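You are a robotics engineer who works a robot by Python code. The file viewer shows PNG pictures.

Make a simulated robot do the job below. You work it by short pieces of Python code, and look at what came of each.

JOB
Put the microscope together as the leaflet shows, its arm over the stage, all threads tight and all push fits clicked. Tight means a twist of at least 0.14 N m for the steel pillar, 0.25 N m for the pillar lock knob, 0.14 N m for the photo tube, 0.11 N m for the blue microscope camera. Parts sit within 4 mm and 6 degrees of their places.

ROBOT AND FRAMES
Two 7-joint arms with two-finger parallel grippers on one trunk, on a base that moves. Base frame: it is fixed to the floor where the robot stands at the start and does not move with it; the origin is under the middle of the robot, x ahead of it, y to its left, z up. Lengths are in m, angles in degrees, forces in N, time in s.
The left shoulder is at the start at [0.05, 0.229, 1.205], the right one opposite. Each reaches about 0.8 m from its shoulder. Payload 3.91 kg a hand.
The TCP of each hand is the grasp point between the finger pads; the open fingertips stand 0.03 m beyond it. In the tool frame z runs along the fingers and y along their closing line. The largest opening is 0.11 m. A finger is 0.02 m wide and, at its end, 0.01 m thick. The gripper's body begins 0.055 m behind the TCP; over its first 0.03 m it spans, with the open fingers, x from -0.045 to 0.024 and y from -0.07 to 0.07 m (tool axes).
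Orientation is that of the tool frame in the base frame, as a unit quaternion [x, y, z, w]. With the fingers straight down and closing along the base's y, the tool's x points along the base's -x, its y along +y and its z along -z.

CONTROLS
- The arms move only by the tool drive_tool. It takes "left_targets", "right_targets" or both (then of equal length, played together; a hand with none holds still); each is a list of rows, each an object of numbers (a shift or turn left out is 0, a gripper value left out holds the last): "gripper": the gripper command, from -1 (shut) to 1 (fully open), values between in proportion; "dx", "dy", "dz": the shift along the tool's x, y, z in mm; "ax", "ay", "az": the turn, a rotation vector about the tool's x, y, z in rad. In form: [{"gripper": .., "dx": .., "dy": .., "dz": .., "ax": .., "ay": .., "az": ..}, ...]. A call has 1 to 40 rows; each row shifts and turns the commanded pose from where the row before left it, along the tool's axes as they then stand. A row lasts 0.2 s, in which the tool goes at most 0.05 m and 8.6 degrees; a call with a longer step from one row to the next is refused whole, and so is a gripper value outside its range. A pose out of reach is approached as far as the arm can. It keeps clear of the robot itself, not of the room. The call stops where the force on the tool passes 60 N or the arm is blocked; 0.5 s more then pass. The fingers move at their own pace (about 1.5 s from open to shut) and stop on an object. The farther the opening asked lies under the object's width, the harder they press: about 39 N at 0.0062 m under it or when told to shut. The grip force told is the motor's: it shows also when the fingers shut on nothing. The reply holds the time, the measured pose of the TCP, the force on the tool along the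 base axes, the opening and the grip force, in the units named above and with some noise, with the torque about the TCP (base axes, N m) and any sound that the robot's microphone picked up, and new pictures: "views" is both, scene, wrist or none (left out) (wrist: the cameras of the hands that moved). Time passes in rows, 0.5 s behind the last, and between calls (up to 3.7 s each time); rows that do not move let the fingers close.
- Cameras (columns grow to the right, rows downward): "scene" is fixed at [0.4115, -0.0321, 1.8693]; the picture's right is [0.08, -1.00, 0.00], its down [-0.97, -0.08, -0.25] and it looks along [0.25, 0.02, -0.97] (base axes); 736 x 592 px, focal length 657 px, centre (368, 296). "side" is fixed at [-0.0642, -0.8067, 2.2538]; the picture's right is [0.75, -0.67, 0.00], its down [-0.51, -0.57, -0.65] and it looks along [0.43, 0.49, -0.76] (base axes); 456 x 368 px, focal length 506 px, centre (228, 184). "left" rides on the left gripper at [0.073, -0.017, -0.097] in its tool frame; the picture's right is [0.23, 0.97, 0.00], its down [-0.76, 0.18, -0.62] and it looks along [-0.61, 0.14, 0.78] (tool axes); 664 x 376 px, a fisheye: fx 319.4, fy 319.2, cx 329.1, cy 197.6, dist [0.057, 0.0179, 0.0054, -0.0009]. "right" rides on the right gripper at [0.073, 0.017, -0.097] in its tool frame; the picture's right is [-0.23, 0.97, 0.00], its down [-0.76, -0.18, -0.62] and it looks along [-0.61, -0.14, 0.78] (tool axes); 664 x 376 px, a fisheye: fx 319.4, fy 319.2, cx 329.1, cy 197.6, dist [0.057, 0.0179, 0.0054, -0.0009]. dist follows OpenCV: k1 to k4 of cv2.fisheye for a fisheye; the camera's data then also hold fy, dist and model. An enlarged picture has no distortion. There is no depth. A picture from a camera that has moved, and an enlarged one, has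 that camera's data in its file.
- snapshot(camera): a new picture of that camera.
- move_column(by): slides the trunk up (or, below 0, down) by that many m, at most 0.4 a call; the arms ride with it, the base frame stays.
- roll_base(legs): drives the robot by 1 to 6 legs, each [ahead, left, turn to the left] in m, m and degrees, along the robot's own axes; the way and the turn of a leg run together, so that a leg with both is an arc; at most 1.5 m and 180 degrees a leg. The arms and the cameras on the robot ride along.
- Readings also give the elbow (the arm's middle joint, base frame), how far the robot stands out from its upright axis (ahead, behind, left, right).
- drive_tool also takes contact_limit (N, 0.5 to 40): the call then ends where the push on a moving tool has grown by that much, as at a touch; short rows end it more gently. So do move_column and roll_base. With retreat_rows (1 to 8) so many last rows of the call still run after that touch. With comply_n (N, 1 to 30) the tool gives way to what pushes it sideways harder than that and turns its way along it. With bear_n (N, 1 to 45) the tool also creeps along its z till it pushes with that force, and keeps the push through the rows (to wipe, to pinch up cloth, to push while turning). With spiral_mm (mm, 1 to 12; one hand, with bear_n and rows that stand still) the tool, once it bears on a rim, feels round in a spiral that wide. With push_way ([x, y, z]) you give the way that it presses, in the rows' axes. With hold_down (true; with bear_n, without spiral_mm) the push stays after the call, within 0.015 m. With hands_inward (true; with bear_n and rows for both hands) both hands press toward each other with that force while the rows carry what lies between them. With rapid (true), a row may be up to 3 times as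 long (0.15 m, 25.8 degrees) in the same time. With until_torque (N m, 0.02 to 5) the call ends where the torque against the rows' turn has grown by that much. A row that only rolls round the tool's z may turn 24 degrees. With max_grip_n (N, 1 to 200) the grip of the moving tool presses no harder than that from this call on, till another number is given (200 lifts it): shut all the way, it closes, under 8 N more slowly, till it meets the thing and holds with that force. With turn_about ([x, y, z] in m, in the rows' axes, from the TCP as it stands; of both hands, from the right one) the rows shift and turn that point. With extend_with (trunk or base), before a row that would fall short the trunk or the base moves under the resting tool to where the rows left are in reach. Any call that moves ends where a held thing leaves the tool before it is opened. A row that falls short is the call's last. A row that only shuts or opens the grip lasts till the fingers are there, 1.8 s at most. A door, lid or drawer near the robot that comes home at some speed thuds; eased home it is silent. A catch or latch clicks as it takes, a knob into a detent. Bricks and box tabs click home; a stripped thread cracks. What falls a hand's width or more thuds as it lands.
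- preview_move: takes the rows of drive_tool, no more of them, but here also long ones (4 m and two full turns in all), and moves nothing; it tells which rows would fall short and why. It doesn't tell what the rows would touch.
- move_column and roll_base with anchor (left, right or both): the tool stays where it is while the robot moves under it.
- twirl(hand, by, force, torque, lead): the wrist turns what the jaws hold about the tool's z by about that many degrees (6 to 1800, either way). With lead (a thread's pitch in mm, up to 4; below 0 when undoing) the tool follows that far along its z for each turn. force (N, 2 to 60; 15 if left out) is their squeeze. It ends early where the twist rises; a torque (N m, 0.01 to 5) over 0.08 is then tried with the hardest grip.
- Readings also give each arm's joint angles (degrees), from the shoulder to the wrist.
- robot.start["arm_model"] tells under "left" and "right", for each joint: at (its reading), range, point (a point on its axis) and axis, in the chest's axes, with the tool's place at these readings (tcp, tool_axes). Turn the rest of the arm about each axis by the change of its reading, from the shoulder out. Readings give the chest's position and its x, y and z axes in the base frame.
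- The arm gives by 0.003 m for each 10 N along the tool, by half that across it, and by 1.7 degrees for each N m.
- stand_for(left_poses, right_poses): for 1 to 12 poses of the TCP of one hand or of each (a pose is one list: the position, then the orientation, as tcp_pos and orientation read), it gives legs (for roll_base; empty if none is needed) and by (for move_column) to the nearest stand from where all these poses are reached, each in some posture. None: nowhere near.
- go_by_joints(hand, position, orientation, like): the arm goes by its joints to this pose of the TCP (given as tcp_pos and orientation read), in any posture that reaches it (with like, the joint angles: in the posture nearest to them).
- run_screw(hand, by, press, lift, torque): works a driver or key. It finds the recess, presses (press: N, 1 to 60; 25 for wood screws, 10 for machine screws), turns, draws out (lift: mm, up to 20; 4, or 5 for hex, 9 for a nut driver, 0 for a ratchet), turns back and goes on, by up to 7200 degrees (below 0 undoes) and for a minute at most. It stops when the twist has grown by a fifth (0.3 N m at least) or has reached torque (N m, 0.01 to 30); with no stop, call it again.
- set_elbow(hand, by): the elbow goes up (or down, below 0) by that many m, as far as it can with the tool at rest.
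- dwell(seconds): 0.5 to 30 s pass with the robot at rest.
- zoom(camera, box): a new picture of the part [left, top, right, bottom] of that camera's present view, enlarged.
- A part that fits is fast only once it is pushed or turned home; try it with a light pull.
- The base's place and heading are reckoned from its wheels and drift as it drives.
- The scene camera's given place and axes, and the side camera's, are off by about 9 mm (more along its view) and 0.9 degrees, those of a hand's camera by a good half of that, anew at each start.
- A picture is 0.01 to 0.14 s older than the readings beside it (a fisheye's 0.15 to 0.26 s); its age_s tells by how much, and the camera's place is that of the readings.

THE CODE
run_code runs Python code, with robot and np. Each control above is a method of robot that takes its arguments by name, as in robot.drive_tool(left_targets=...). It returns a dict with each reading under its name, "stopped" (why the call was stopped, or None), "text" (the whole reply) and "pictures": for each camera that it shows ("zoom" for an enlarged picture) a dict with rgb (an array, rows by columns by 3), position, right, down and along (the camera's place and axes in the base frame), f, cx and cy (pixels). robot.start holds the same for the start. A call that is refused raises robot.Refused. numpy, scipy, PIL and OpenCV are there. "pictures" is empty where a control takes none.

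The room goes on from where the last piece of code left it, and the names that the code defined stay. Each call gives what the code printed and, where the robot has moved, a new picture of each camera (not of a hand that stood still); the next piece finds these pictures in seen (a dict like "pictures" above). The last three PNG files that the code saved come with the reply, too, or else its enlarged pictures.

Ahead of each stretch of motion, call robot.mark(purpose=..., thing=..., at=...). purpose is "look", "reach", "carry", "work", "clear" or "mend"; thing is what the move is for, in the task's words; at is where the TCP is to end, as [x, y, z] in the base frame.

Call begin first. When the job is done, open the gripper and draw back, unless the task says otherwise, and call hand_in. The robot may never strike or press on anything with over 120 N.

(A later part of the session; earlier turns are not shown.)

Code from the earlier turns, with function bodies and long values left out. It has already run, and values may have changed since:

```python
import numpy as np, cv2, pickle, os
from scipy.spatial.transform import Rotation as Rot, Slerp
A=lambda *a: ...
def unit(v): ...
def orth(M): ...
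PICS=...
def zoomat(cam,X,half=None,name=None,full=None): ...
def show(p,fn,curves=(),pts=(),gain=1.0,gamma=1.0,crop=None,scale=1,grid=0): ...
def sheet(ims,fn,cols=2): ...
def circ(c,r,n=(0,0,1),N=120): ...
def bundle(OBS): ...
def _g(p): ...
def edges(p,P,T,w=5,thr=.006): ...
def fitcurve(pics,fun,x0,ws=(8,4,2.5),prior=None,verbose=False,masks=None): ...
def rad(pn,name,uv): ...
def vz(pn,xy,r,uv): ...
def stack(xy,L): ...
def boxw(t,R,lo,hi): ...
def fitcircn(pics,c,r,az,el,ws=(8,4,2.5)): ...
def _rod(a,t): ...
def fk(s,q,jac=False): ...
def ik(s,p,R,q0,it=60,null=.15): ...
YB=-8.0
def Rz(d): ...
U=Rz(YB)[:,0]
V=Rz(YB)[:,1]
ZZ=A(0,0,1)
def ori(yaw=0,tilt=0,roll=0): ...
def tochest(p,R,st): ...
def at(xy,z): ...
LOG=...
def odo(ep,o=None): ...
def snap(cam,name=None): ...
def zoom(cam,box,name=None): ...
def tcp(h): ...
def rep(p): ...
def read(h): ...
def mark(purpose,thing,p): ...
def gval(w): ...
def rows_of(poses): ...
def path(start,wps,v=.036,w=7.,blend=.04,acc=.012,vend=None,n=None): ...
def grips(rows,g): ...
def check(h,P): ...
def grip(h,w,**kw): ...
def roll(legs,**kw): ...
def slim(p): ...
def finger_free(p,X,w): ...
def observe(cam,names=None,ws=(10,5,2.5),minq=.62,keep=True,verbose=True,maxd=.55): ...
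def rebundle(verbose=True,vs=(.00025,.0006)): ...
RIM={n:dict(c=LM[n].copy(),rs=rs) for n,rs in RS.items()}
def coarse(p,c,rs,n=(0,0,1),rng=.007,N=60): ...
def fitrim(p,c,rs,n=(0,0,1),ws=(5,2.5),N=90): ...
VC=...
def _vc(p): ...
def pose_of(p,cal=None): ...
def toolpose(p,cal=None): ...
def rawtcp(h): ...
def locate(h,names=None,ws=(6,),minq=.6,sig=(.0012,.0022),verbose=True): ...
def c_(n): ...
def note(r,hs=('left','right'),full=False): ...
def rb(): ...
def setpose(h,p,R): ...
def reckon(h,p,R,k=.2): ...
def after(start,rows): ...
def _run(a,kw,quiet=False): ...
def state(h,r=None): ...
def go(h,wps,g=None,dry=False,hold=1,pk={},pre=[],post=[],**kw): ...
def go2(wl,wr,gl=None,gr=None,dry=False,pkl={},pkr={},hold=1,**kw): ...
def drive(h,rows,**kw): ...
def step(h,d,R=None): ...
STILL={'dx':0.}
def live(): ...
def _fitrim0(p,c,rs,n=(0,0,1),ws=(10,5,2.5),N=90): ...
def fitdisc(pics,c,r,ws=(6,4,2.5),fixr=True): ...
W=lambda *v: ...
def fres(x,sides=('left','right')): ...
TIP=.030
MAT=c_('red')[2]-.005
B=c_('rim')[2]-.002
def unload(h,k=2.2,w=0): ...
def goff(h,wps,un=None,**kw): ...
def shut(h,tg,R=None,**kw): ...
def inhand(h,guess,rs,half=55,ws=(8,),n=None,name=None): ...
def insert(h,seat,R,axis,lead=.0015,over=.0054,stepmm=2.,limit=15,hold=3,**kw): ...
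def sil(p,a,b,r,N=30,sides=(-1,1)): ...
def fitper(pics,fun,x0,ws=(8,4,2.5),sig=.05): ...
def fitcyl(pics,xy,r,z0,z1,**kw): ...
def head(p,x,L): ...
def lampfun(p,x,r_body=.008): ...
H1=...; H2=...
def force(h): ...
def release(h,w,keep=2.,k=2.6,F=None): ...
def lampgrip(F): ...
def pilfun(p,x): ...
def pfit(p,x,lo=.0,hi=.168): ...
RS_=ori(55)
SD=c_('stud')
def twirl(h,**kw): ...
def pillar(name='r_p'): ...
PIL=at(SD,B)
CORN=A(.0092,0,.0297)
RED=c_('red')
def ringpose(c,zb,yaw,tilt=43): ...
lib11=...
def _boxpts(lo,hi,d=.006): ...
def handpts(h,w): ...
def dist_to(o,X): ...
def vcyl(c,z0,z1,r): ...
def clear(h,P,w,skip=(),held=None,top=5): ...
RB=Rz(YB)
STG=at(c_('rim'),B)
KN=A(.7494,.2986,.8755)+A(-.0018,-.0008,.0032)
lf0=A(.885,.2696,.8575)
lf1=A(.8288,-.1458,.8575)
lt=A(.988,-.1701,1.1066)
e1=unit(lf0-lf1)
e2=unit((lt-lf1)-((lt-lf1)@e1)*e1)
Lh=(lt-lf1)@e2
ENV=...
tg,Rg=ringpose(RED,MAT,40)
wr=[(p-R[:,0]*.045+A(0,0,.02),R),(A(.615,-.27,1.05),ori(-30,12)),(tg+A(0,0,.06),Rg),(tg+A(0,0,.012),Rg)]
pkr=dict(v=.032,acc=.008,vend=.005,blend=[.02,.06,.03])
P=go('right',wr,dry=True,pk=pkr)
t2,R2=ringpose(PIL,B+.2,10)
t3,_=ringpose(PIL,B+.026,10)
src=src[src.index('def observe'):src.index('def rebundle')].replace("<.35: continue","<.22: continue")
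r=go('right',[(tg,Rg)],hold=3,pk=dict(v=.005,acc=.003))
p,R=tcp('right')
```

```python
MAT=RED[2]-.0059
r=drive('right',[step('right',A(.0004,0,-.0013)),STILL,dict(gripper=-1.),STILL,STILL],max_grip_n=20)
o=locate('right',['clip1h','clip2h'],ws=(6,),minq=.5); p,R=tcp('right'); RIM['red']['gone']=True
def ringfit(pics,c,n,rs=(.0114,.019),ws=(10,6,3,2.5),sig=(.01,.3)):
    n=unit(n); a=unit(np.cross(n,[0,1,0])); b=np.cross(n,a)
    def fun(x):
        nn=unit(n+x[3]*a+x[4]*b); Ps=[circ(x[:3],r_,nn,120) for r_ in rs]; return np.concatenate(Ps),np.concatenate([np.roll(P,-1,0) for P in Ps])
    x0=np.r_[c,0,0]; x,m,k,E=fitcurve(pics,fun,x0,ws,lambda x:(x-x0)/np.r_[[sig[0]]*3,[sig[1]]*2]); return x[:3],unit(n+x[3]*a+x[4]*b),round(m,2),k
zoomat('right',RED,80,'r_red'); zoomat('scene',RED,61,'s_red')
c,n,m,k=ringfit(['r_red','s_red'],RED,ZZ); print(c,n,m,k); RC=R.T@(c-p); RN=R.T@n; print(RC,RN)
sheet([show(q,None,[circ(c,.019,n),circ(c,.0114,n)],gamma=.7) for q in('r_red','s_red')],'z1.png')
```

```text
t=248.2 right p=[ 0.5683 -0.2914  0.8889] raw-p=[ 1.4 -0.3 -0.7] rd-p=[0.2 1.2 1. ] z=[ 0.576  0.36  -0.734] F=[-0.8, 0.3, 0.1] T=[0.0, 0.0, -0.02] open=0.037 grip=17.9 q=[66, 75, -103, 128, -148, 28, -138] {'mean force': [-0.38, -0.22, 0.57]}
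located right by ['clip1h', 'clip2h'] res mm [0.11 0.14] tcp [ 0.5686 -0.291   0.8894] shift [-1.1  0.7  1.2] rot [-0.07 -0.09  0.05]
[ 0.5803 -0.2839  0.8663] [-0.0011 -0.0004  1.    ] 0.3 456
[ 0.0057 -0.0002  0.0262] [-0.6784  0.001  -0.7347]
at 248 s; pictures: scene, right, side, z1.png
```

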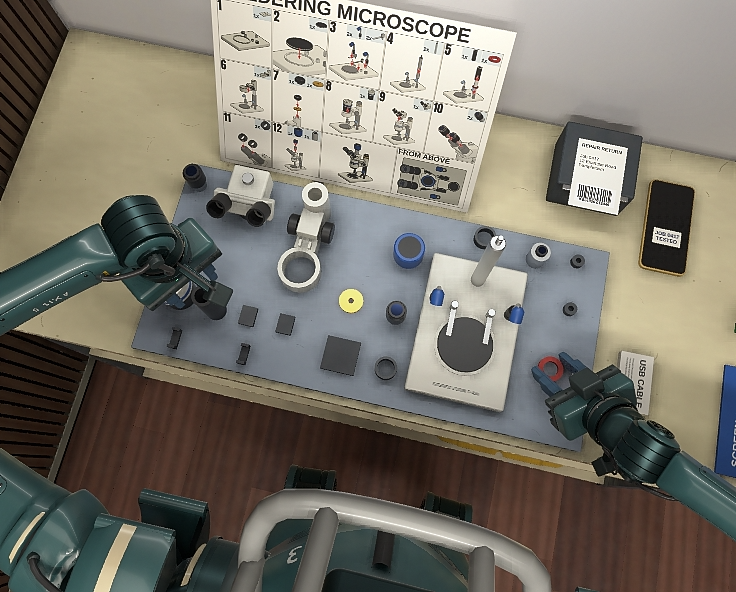

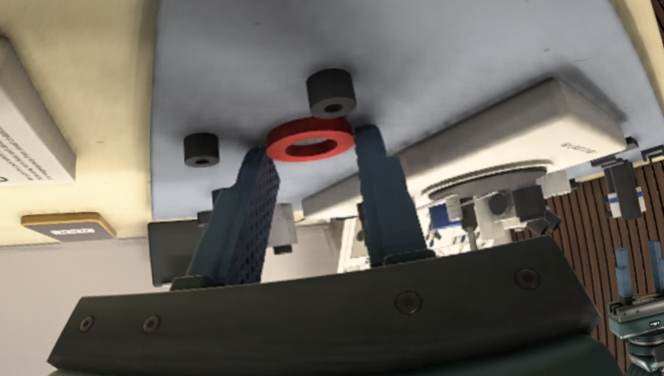

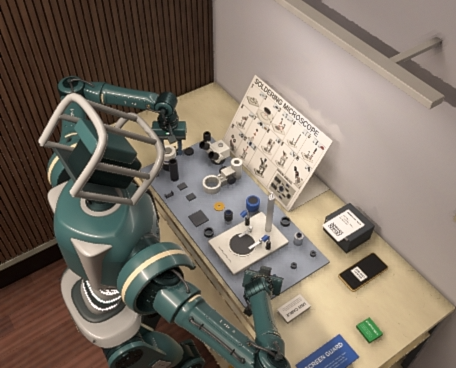

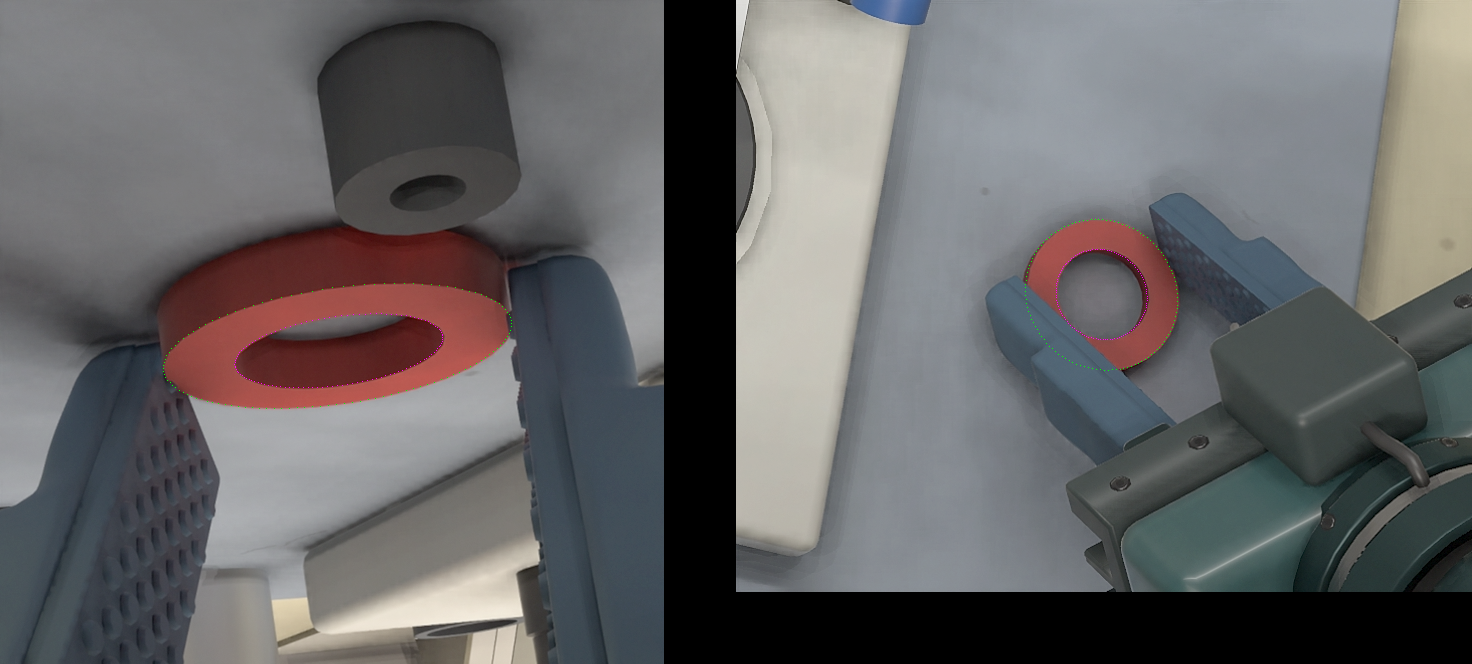

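```python
def level(R,n_tool,n=ZZ):
    a=R@n_tool; v=np.cross(a,n); return Rot.from_rotvec(v/max(np.linalg.norm(v),1e-12)*np.arcsin(min(1,np.linalg.norm(v)))).as_matrix()@R
R2=level(ori(10,43),RN); PT=at(SD,B+.17)+A(.0002,-.0001,0)
def ringat(zb): return at(PT,zb+.006)-R2@RC
p,R=tcp('right')
wr=[(p+A(0,0,.10),R),(ringat(B+.215)-.045*U-.03*V,R2),(ringat(B+.212),R2),(ringat(B+.175),R2)]
pkr=dict(v=.03,acc=.007,vend=.004,blend=[.05,.03,.012])
P=go('right',wr,dry=True,pk=pkr); held=np.r_[circ(RC,.019,RN,30),circ(RC-RN*.006,.019,RN,30),circ(RC-RN*.006,.0114,RN,30)]
print(clear('right',P,.037,held=held,skip=['mat']))
mark('carry','red ring',ringat(B+.028))
r=go('right',wr,hold=4,pk=pkr)
p,R=tcp('right'); c0=p+R@RC
zoomat('right',c0,80,'r_red'); zoomat('scene',c0,50,'s_red'); zoomat('side',c0,25,'d_red')
sheet([show(q,None,[circ(c0,.019),circ(c0,.0114),circ(PT,.0095),circ(PT+A(0,0,.02),.003)],gamma=.7,scale=s_) for q,s_ in(('r_red',1),('s_red',1),('d_red',1.6))],'z1.png')
```

```text
20 rows; every row is in reach model: margin 5 err 0.0 elbow z>=1.15 q=[ 104.   35. -101.  118. -124.   72.  -98.]
clear: pillar 5 (held@19), pstud 7 (held@17), clip2holder 9 (finger@0), clip1holder 19 (finger@0), base 29 (finger@1)
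t=252.9 right p=[ 0.6931 -0.1659  1.085 ] raw-p=[-0.1 -1.4 -0.2] rd-p=[-0.  -2.3  0.2] z=[ 0.678  0.027 -0.734] F=[1.2, 0.3, -0.1] T=[-0.02, -0.03, 0.01] open=0.037 grip=16.7 q=[91, 36, -88, 118, -129, 80, -104] {'mean force': [0.02, -0.05, 0.2]}
at 253 s; pictures: scene, right, side, z1.png
```

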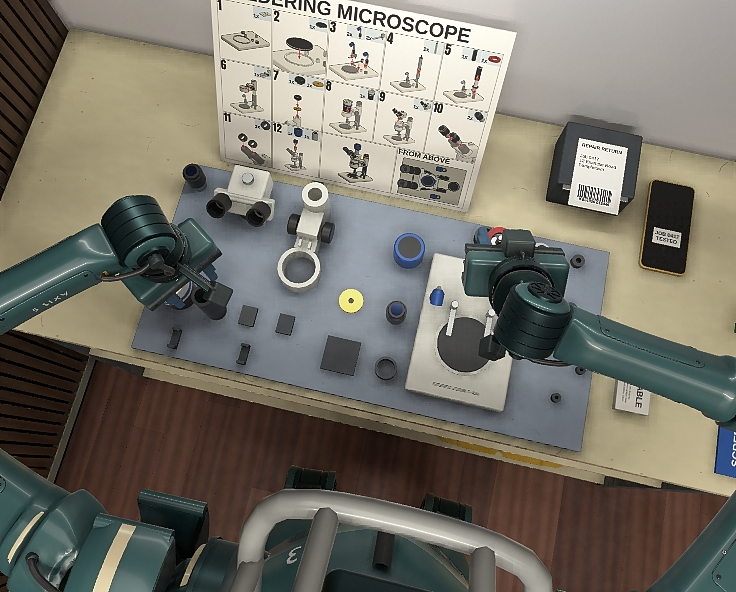

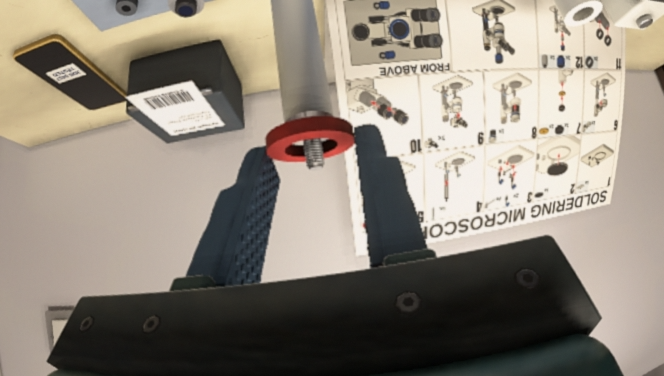

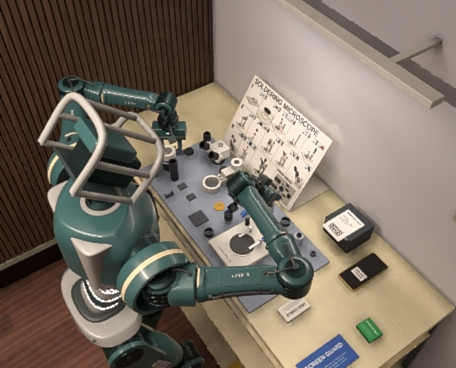

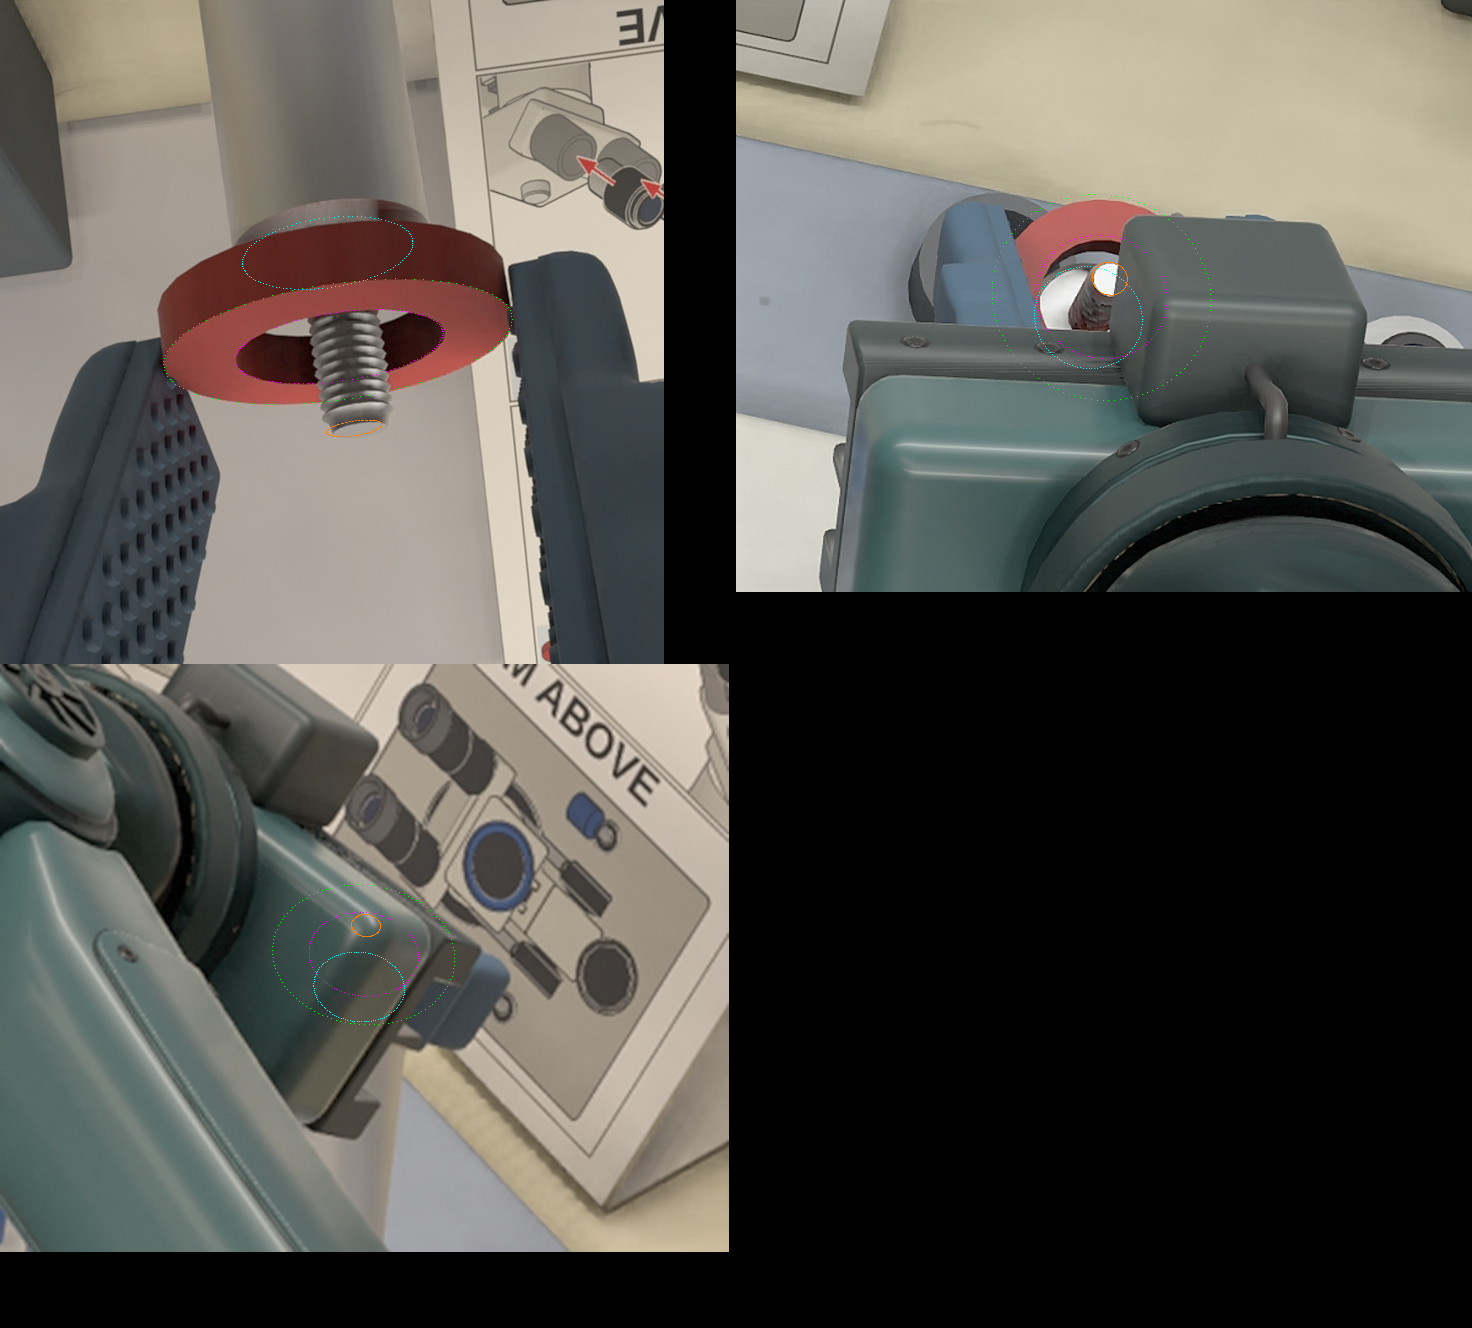

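```python
p,R=tcp('right'); setpose('right',p-.0014*U-.0002*V,R); p,R=tcp('right')
tg=ringat(B+.173); dn=R2.T@(-ZZ)
rows=[step('right',tg-p,R2),STILL]+[dict(dx=dn[0]*d,dy=dn[1]*d,dz=dn[2]*d) for d in(2,2,2,3,4,5,5)]+[STILL]*3
r=drive('right',rows,contact_limit=4)
p,R=tcp('right'); c0=p+R@RC; print(c0-PT)
zoomat('right',c0,80,'r_red'); zoomat('scene',c0,50,'s_red')
sheet([show(q,None,[circ(c0,.019),circ(c0,.0114),circ(PT,.0095),circ(PT+A(0,0,.02),.003)],gamma=.7,scale=s_) for q,s_ in(('r_red',1),('s_red',1))],'z1.png')
```

```text
STOP: stopped in row 7 (right hand): the force on the tool changed by as much as was asked; the commanded pose now lies on the row's line, as far along as the tool got {}
t=254.9 right p=[ 0.6945 -0.1658  1.0775] raw-p=[ 0. -0.  0.] rd-p=[-1.5 -0.5 -0.5] z=[ 0.678  0.021 -0.735] F=[0.4, 0.9, 0.3] T=[0.0, 0.0, 0.01] open=0.0369 grip=17.0 q=[91, 36, -88, 118, -130, 80, -103] 
[ 0.0014 -0.0003  0.0035]
at 255 s; pictures: scene, right, side, z1.png
```

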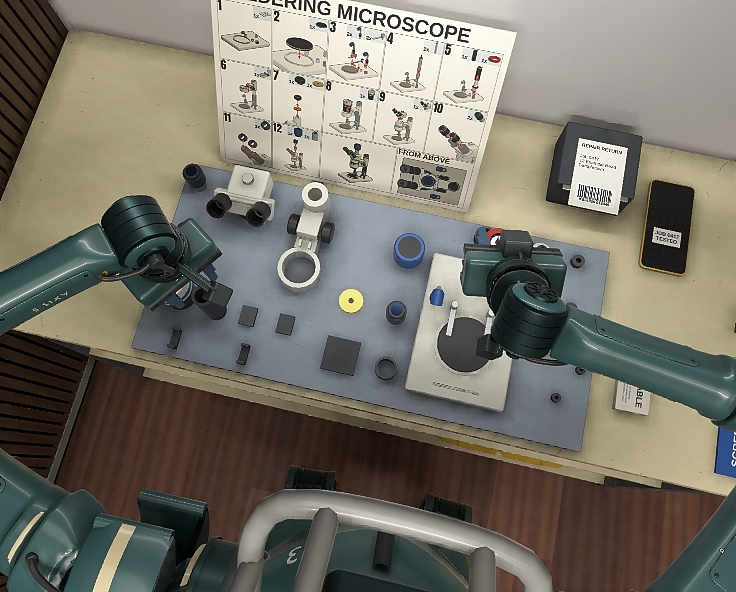

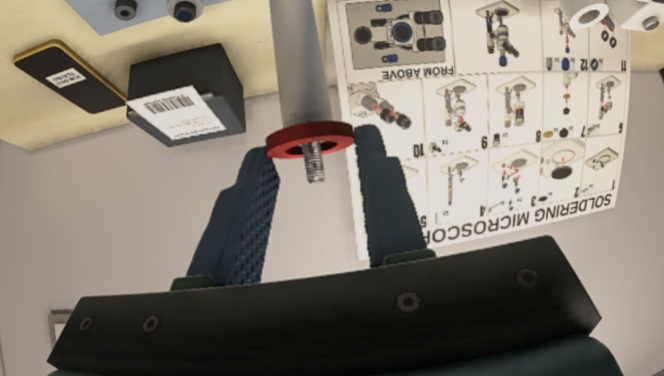

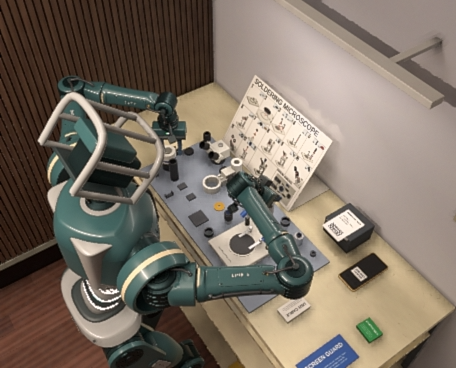

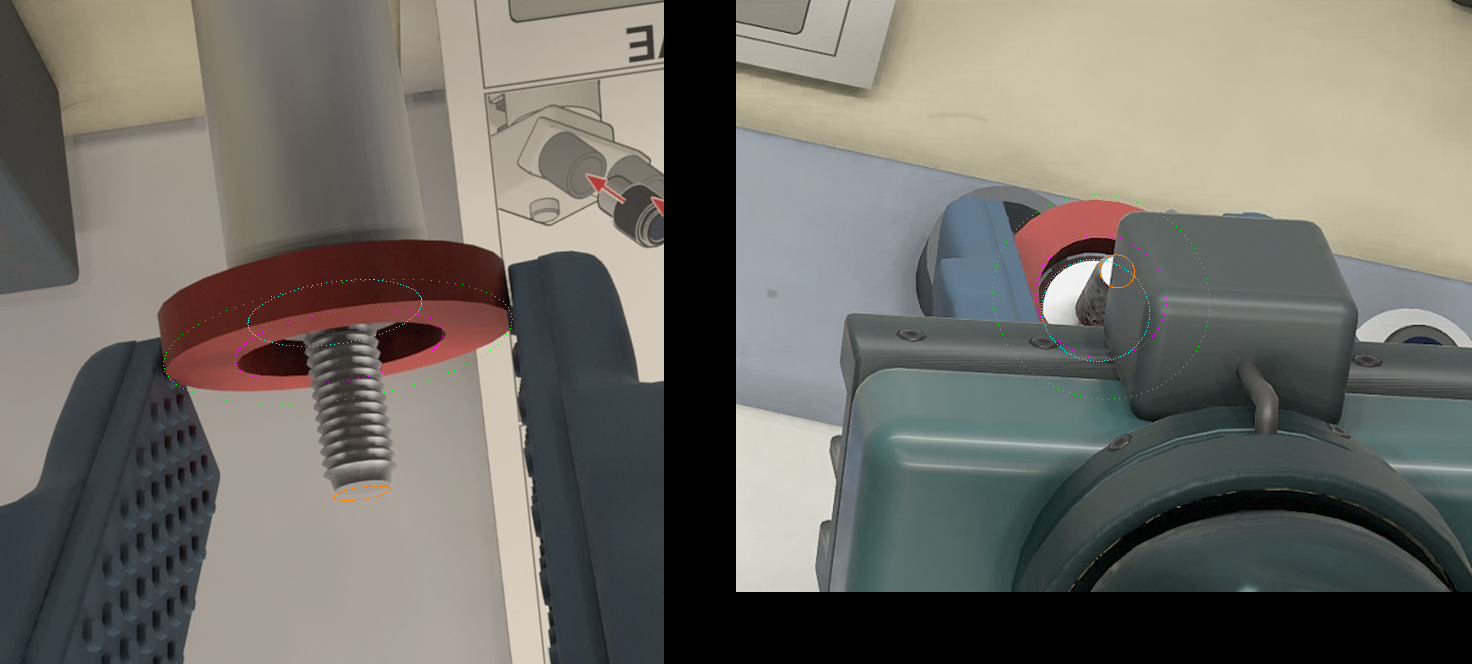

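```python
c,n,m,k=ringfit(['r_red'],c0,unit(ZZ+.12*U),ws=(14,8,4,2.5),sig=(.0015,.3)); print('ring',c-PT,n,np.degrees(np.arccos(n[2])),m,k)
zoomat('right',PT-A(0,0,.02),75,'r_p')
def pf(p,x):
    P,T=sil(p,x-ZZ*.012,x-ZZ*.055,.01097,N=80); C=circ(x+ZZ*.02,.003,ZZ,40); return np.r_[P,C],np.r_[T,np.roll(C,-1,0)]
f=fitper(['r_p'],pf,PT,ws=(6,4,2.5),sig=.01); print('pillar seen',f[0]-PT,f[1:]); print('ring - pillar',(c-f[0])@RB*1000)
zoomat('scene',c0,20,'s_red'); 
sheet([show('r_p',None,[circ(c,.019,n),circ(c,.0114,n),circ(c-.006*n,.019,n),pf(PICS['r_p'],f[0])[0]],gamma=.7),show('s_red',None,[circ(c,.019,n),circ(c,.0114,n),circ(c-.006*n,.0114,n),circ(PT,.0095),circ(PT-A(0,0,.0015),.011)],gamma=.6)],'z1.png')
```

```text
ring [ 0.0013 -0.0002  0.0036] [ 0.1191 -0.0092  0.9928] 6.861679975844302 0.14 243
pillar seen [-0.0004  0.0002 -0.    ] (0.13, 163)
ring - pillar [ 1.7335 -0.0673  3.6215]
at 255 s; pictures: z1.png
```

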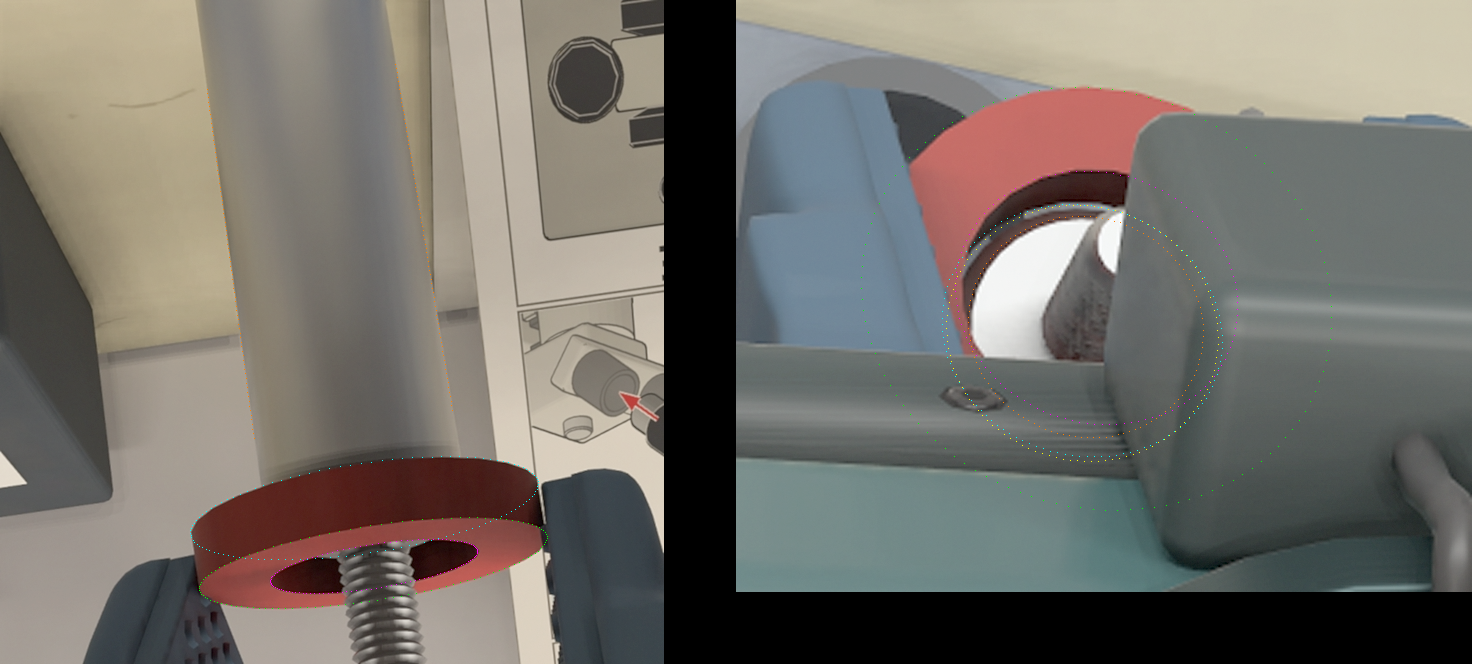

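```python
p,R=tcp('right'); RC=R.T@(c-p); RN=R.T@n; R2=level(R,RN)
PS=f[0]*.5+PT*.5
tg=at(PS,c[2]+.0005)-R2@RC
mark('mend','red ring',tg)
r=go('right',[(tg,R2)],hold=4,pk=dict(v=.004,w=2,acc=.003))
p,R=tcp('right'); zoomat('right',PT-A(0,0,.02),75,'r_p')
c,n,m,k=ringfit(['r_p'],p+R@RC,R@RN,ws=(10,6,4,2.5),sig=(.0015,.3)); f=fitper(['r_p'],pf,PT,ws=(10,6,4,2.5),sig=.01)
print('ring tilt',n@RB,'ring - pillar',(c-f[0])@RB*1000,'pillar seen',(f[0]-PT)*1000,f[1:])
show('r_p','z1.png',[circ(c,.019,n),circ(c,.0114,n),circ(c-.006*n,.019,n),pf(PICS['r_p'],f[0])[0]],gamma=.7)
```

```text
t=256.7 right p=[ 0.6905 -0.1655  1.0761] raw-p=[ 0.4 -0.7 -0.8] rd-p=[-1.4 -0.5  1. ] z=[ 0.76   0.016 -0.649] F=[0.2, -0.4, -0.9] T=[0.02, -0.02, 0.02] open=0.0369 grip=16.9 q=[89, 37, -90, 122, -140, 80, -99] {'mean force': [-0.16, 0.12, 0.08]}
ring tilt [0.0012 0.0006 1.    ] ring - pillar [ 0.3491 -0.4871  3.8911] pillar seen [-0.3884  0.4428  0.0001] (0.09, 162)
at 257 s; pictures: scene, right, side, z1.png
```

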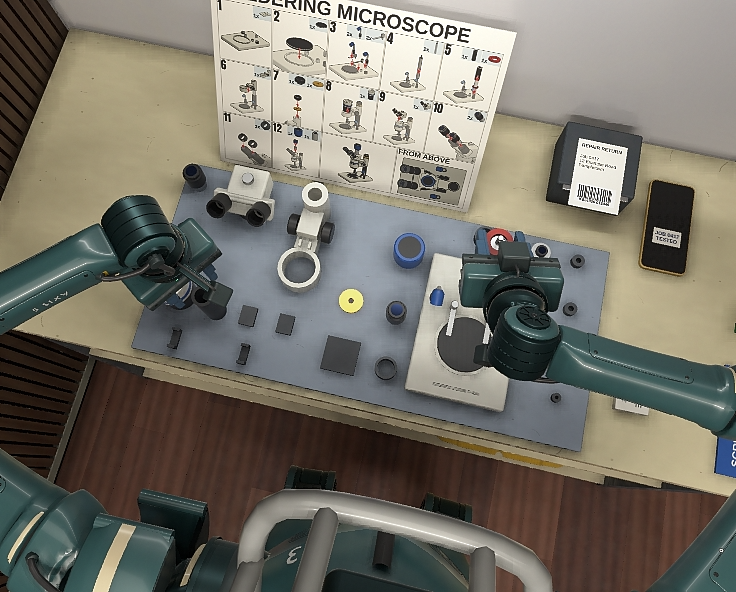

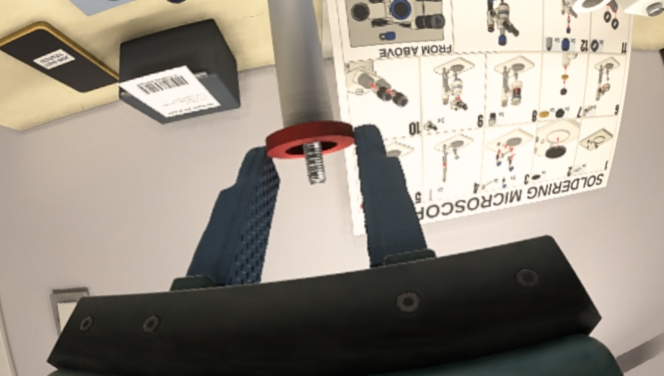

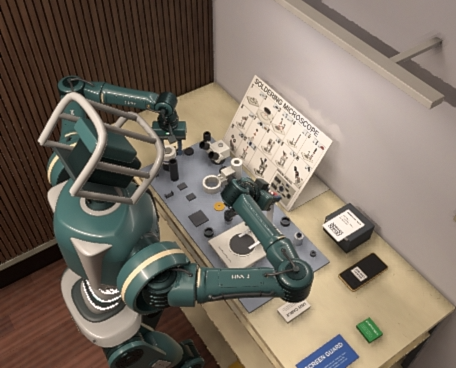

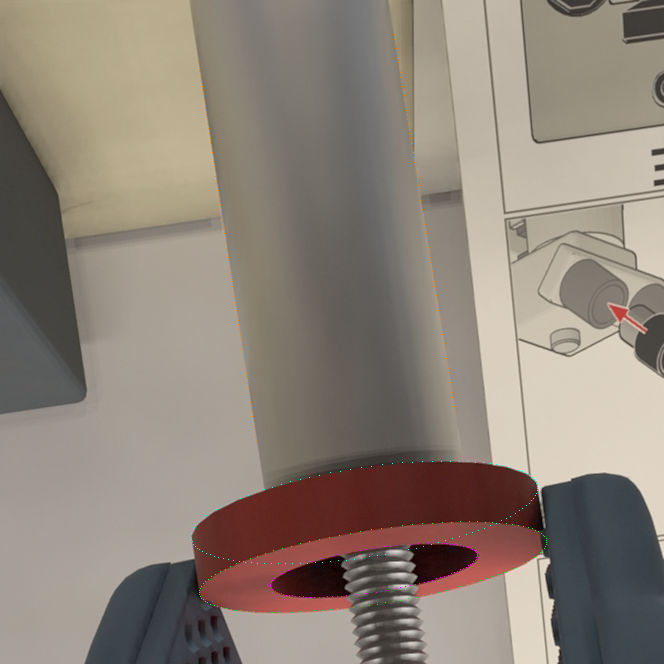

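```python
p,R=tcp('right'); RC=R.T@(c-p); e=f[0]-c; e[2]=0
for zb in(.04,.034,.03):
    q=p+e+A(0,0,B+zb+.006-c[2]); print(zb,clear('right',[(q,R),(q,R)],.046))
zb=.038; tg=p+e+A(0,0,B+zb+.006-c[2])
P=path((p+e,R),[(tg,R)],v=.005,acc=.002); rows=[step('right',e)]+rows_of(P)+[STILL]*3; print(len(rows),check('right',P))
print(robot.preview_move(right_targets=[{k:float(v) for k,v in r_.items()} for r_ in rows])['text'])
mark('carry','red ring',tg)
r=drive('right',rows,contact_limit=5,max_grip_n=200)
p,R=tcp('right'); c0=p+R@RC; print(c0-PIL); show(zoomat('right',c0,90),'z1.png',[circ(c0,.019)],gamma=.7)
```

```text
0.04 clear: sockLRhead 9 (finger@0), sockLRstem 9 (finger@0.5), pillar 11 (finger@0), sockLLstem 16 (finger@0.5), sockLLhead 16 (finger@0)
0.034 clear: sockLRhead 5 (finger@0), sockLRstem 6 (finger@0), pillar 11 (finger@0), sockLLhead 15 (body@0), sockLLstem 16 (finger@0)
0.03 clear: sockLRhead 2 (body@0), sockLRstem 4 (finger@0), pillar 11 (finger@0), sockLLhead 13 (body@0), sockLLstem 16 (finger@0)
33 model: margin 6 err 0.0 elbow z>=1.18 q=[  86.   32. -113.  116. -158.   69.  -81.]
every row is in reach
t=263.5 right p=[ 0.6905 -0.1651  0.9464] raw-p=[ 1.1 -0.3  1. ] rd-p=[-0.6  0.5  1.3] z=[ 0.76   0.015 -0.649] F=[-0.3, -0.1, 0.0] T=[0.02, -0.01, -0.02] open=0.0367 grip=37.6 q=[75, 35, -100, 116, -160, 72, -92] {'mean force': [-0.17, -0.13, 0.04]}
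[0.0001 0.0002 0.0442]
at 264 s; pictures: scene, right, side, z1.png
```

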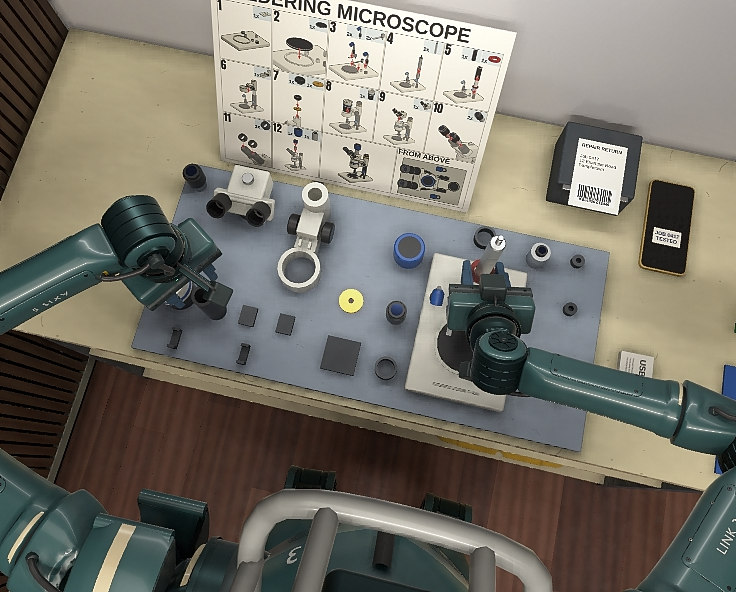

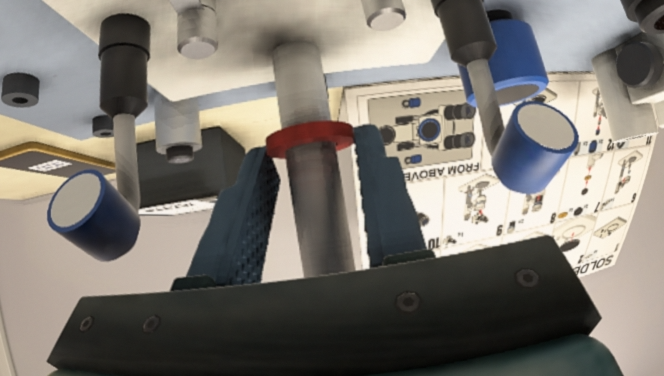

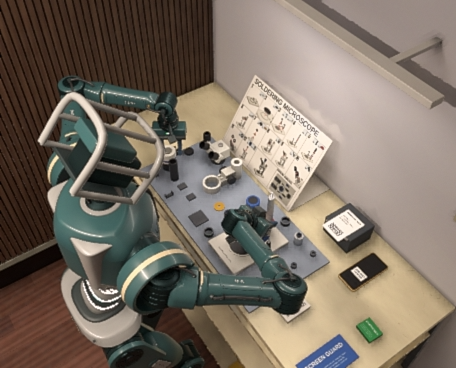

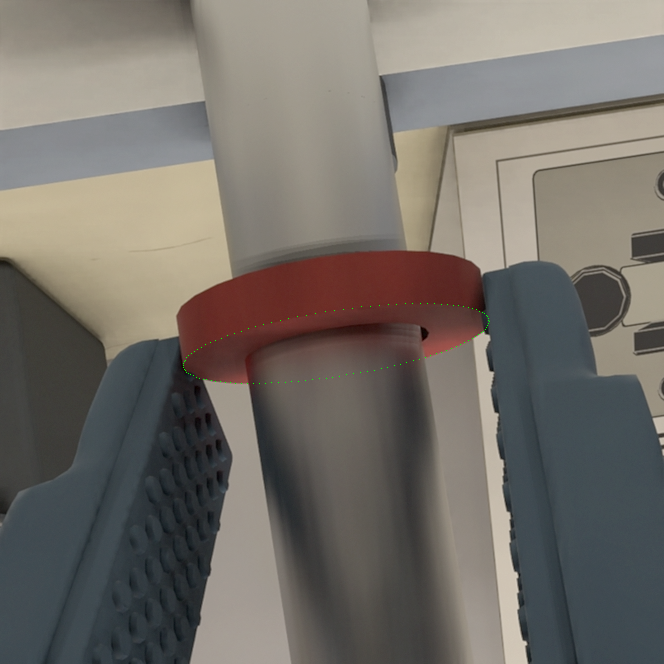

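```python
p,R=tcp('right'); PARK=A(.56,-.34,1.05)
wr=[(p+A(0,0,.055)-.012*U,R),(p+A(0,0,.105)-.06*U-.03*V,ori(10,36)),(PARK,ori(15,0))]
pkr=dict(v=.03,acc=.008,vend=.006,blend=[.025,.04])
P=go('right',wr,dry=True,pk=pkr); print(clear('right',P,.044))
mark('clear','red ring',PARK)
r=go('right',wr,pre=[dict(gripper=gval(.044)),STILL],hold=1,pk=pkr)
zoomat('scene',PIL,50,'s_red'); zoomat('side',PIL,25,'d_red')
c,n,m,k=ringfit(['s_red','d_red'],PIL+A(0,0,.006),ZZ,rs=(.019,),ws=(6,3,2.5),sig=(.01,.3)); print(c-PIL,n,m,k)
sheet([show(q,None,[circ(PIL+A(0,0,.006),.019)],gamma=.8,scale=s_) for q,s_ in(('s_red',1),('d_red',1.6))],'z1.png')
```

```text
16 rows; every row is in reach model: margin 6 err 0.0 elbow z>=1.18 q=[ 103.   65.  -98.  119.  -84.   90. -140.]
clear: sockLRhead 8 (finger@0), sockLRstem 9 (finger@0), pillar 9 (finger@3), pstud 16 (finger@3), sockLLstem 17 (finger@1)
t=267.8 right p=[ 0.5599 -0.34    1.05  ] raw-p=[-0.2  0.2  0.1] rd-p=[-0.8  1.1 -1.2] z=[-0.    -0.002 -1.   ] F=[-1.1, 0.8, 0.8] T=[0.01, -0.02, -0.05] open=0.0435 grip=0.0 q=[93, 65, -86, 120, -86, 95, -139] 
[0.0004 0.0001 0.0044] [ 0.0263 -0.0107  0.9996] 0.29 182
at 268 s; pictures: scene, right, side, z1.png
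```

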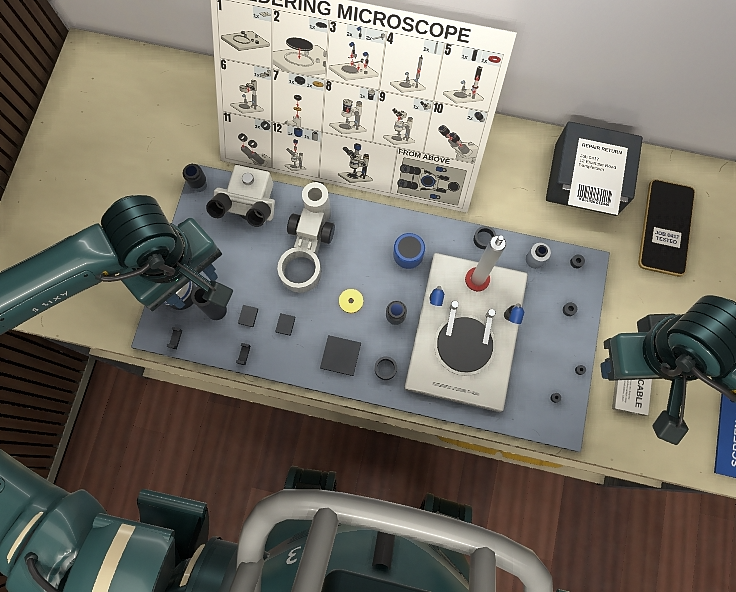

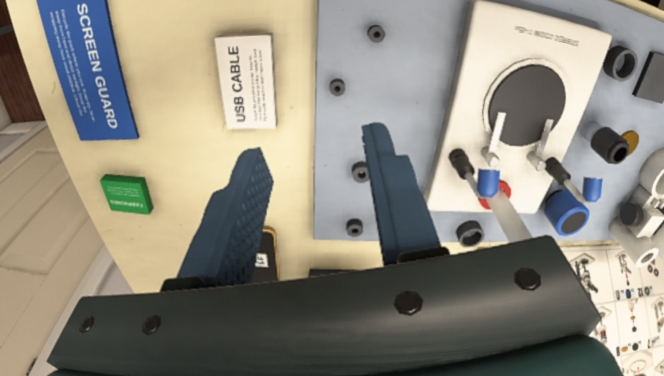

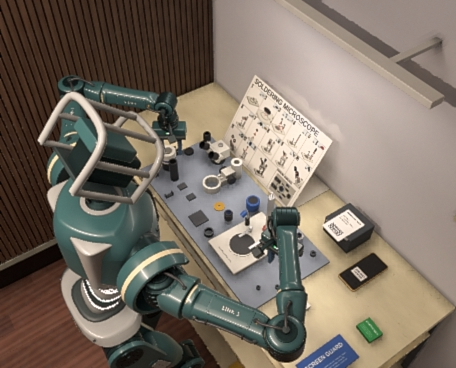

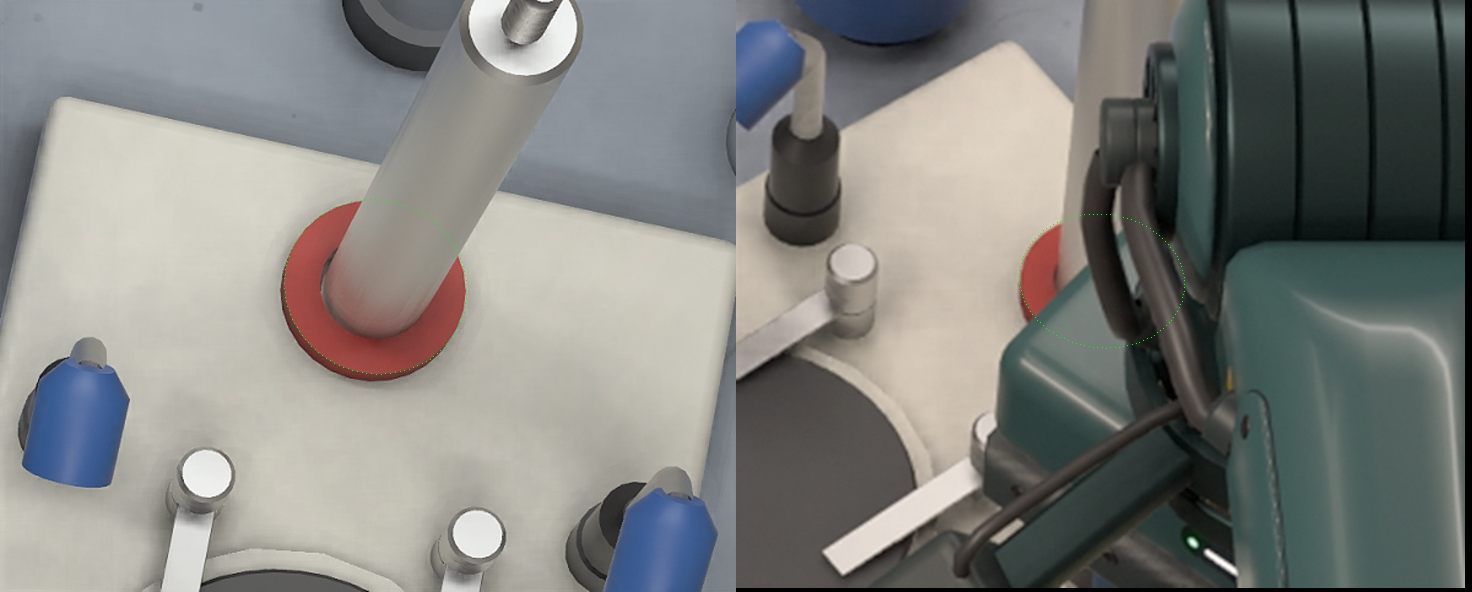

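```python
RIM['red']=dict(c=PIL+A(0,0,.006),rs=[.019],gone=True)
VC[('left',len(LOG))]=VC[max(k for k in VC if k[0]=='left')]
o=locate('left',ws=(8,),minq=.55); SL=c_('sleeve')
tg=at(SL,SL[2]-.010+TIP)
P=path(tcp('left'),[(tg,RS_)]); print(clear('left',P,.046))
t1=at(PT,B+.19+.01+.09+.02); t2=at(PT,B+.109+TIP)
for yaw in(55,30,10):
    P2=P+path((tg,RS_),[(tg+A(0,0,.1),RS_),(t1,ori(yaw)),(t2,ori(yaw))]); print(yaw,check('left',P2))
mark('reach','black sleeve',tg)
r=go('left',[(tg,RS_)],hold=4,pk=dict(v=.018,acc=.005,vend=.004))
o=locate('left',ws=(6,),minq=.55); print((tcp('left')[0]-tg)*1000)
show(zoomat('left',SL,90),'z1.png',[circ(SL,.016),circ(SL,.01135),circ(at(SL,MAT),.016)],gamma=.6)
```

```text
located left by ['armT', 'hstud', 'body', 'sleeve', 'tubeL', 'tubeR'] res mm [0.02 0.06 0.02 0.05 0.09 0.04] tcp [0.6277 0.2364 1.0203] shift [ 0.5 -1.9 -0.8] rot [-0.07  0.02  0.02]
clear: sleeve 7 (finger@3.5), body 19 (finger@4), bodykey 58 (finger@3.5), mat 79 (finger@5), headT 87 (finger@5)
55 model: margin 14 err 0.0 elbow z>=1.19 q=[ 95.  -6. -99.  57. -80.  85. -64.]
30 model: margin 14 err 0.0 elbow z>=1.19 q=[ 95.  -6. -98.  57. -81.  85. -89.]
10 model: margin 14 err 0.0 elbow z>=1.19 q=[  95.   -6.  -98.   57.  -81.   86. -109.]
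t=270.1 left p=[0.6275 0.2361 0.97  ] raw-p=[-0.9  0.5  0.1] rd-p=[-1.6  0.1 -0.3] z=[-0.    -0.004 -1.   ] F=[0.5, -0.1, 0.8] T=[-0.01, -0.02, 0.0] open=0.0462 grip=0.1 q=[94, 71, -104, 118, -93, 80, -79] {'mean force': [-0.03, -0.01, 0.24]}
located left by ['armR', 'body', 'sleeve', 'tubeR'] res mm [0.03 0.01 0.04 0.02] tcp [0.6276 0.2359 0.97  ] shift [ 1.  -0.6 -0.2] rot [-0.    0.02 -0.05]
[-0.1904  0.0159  0.0183]
at 270 s; pictures: scene, left, side, z1.png
```

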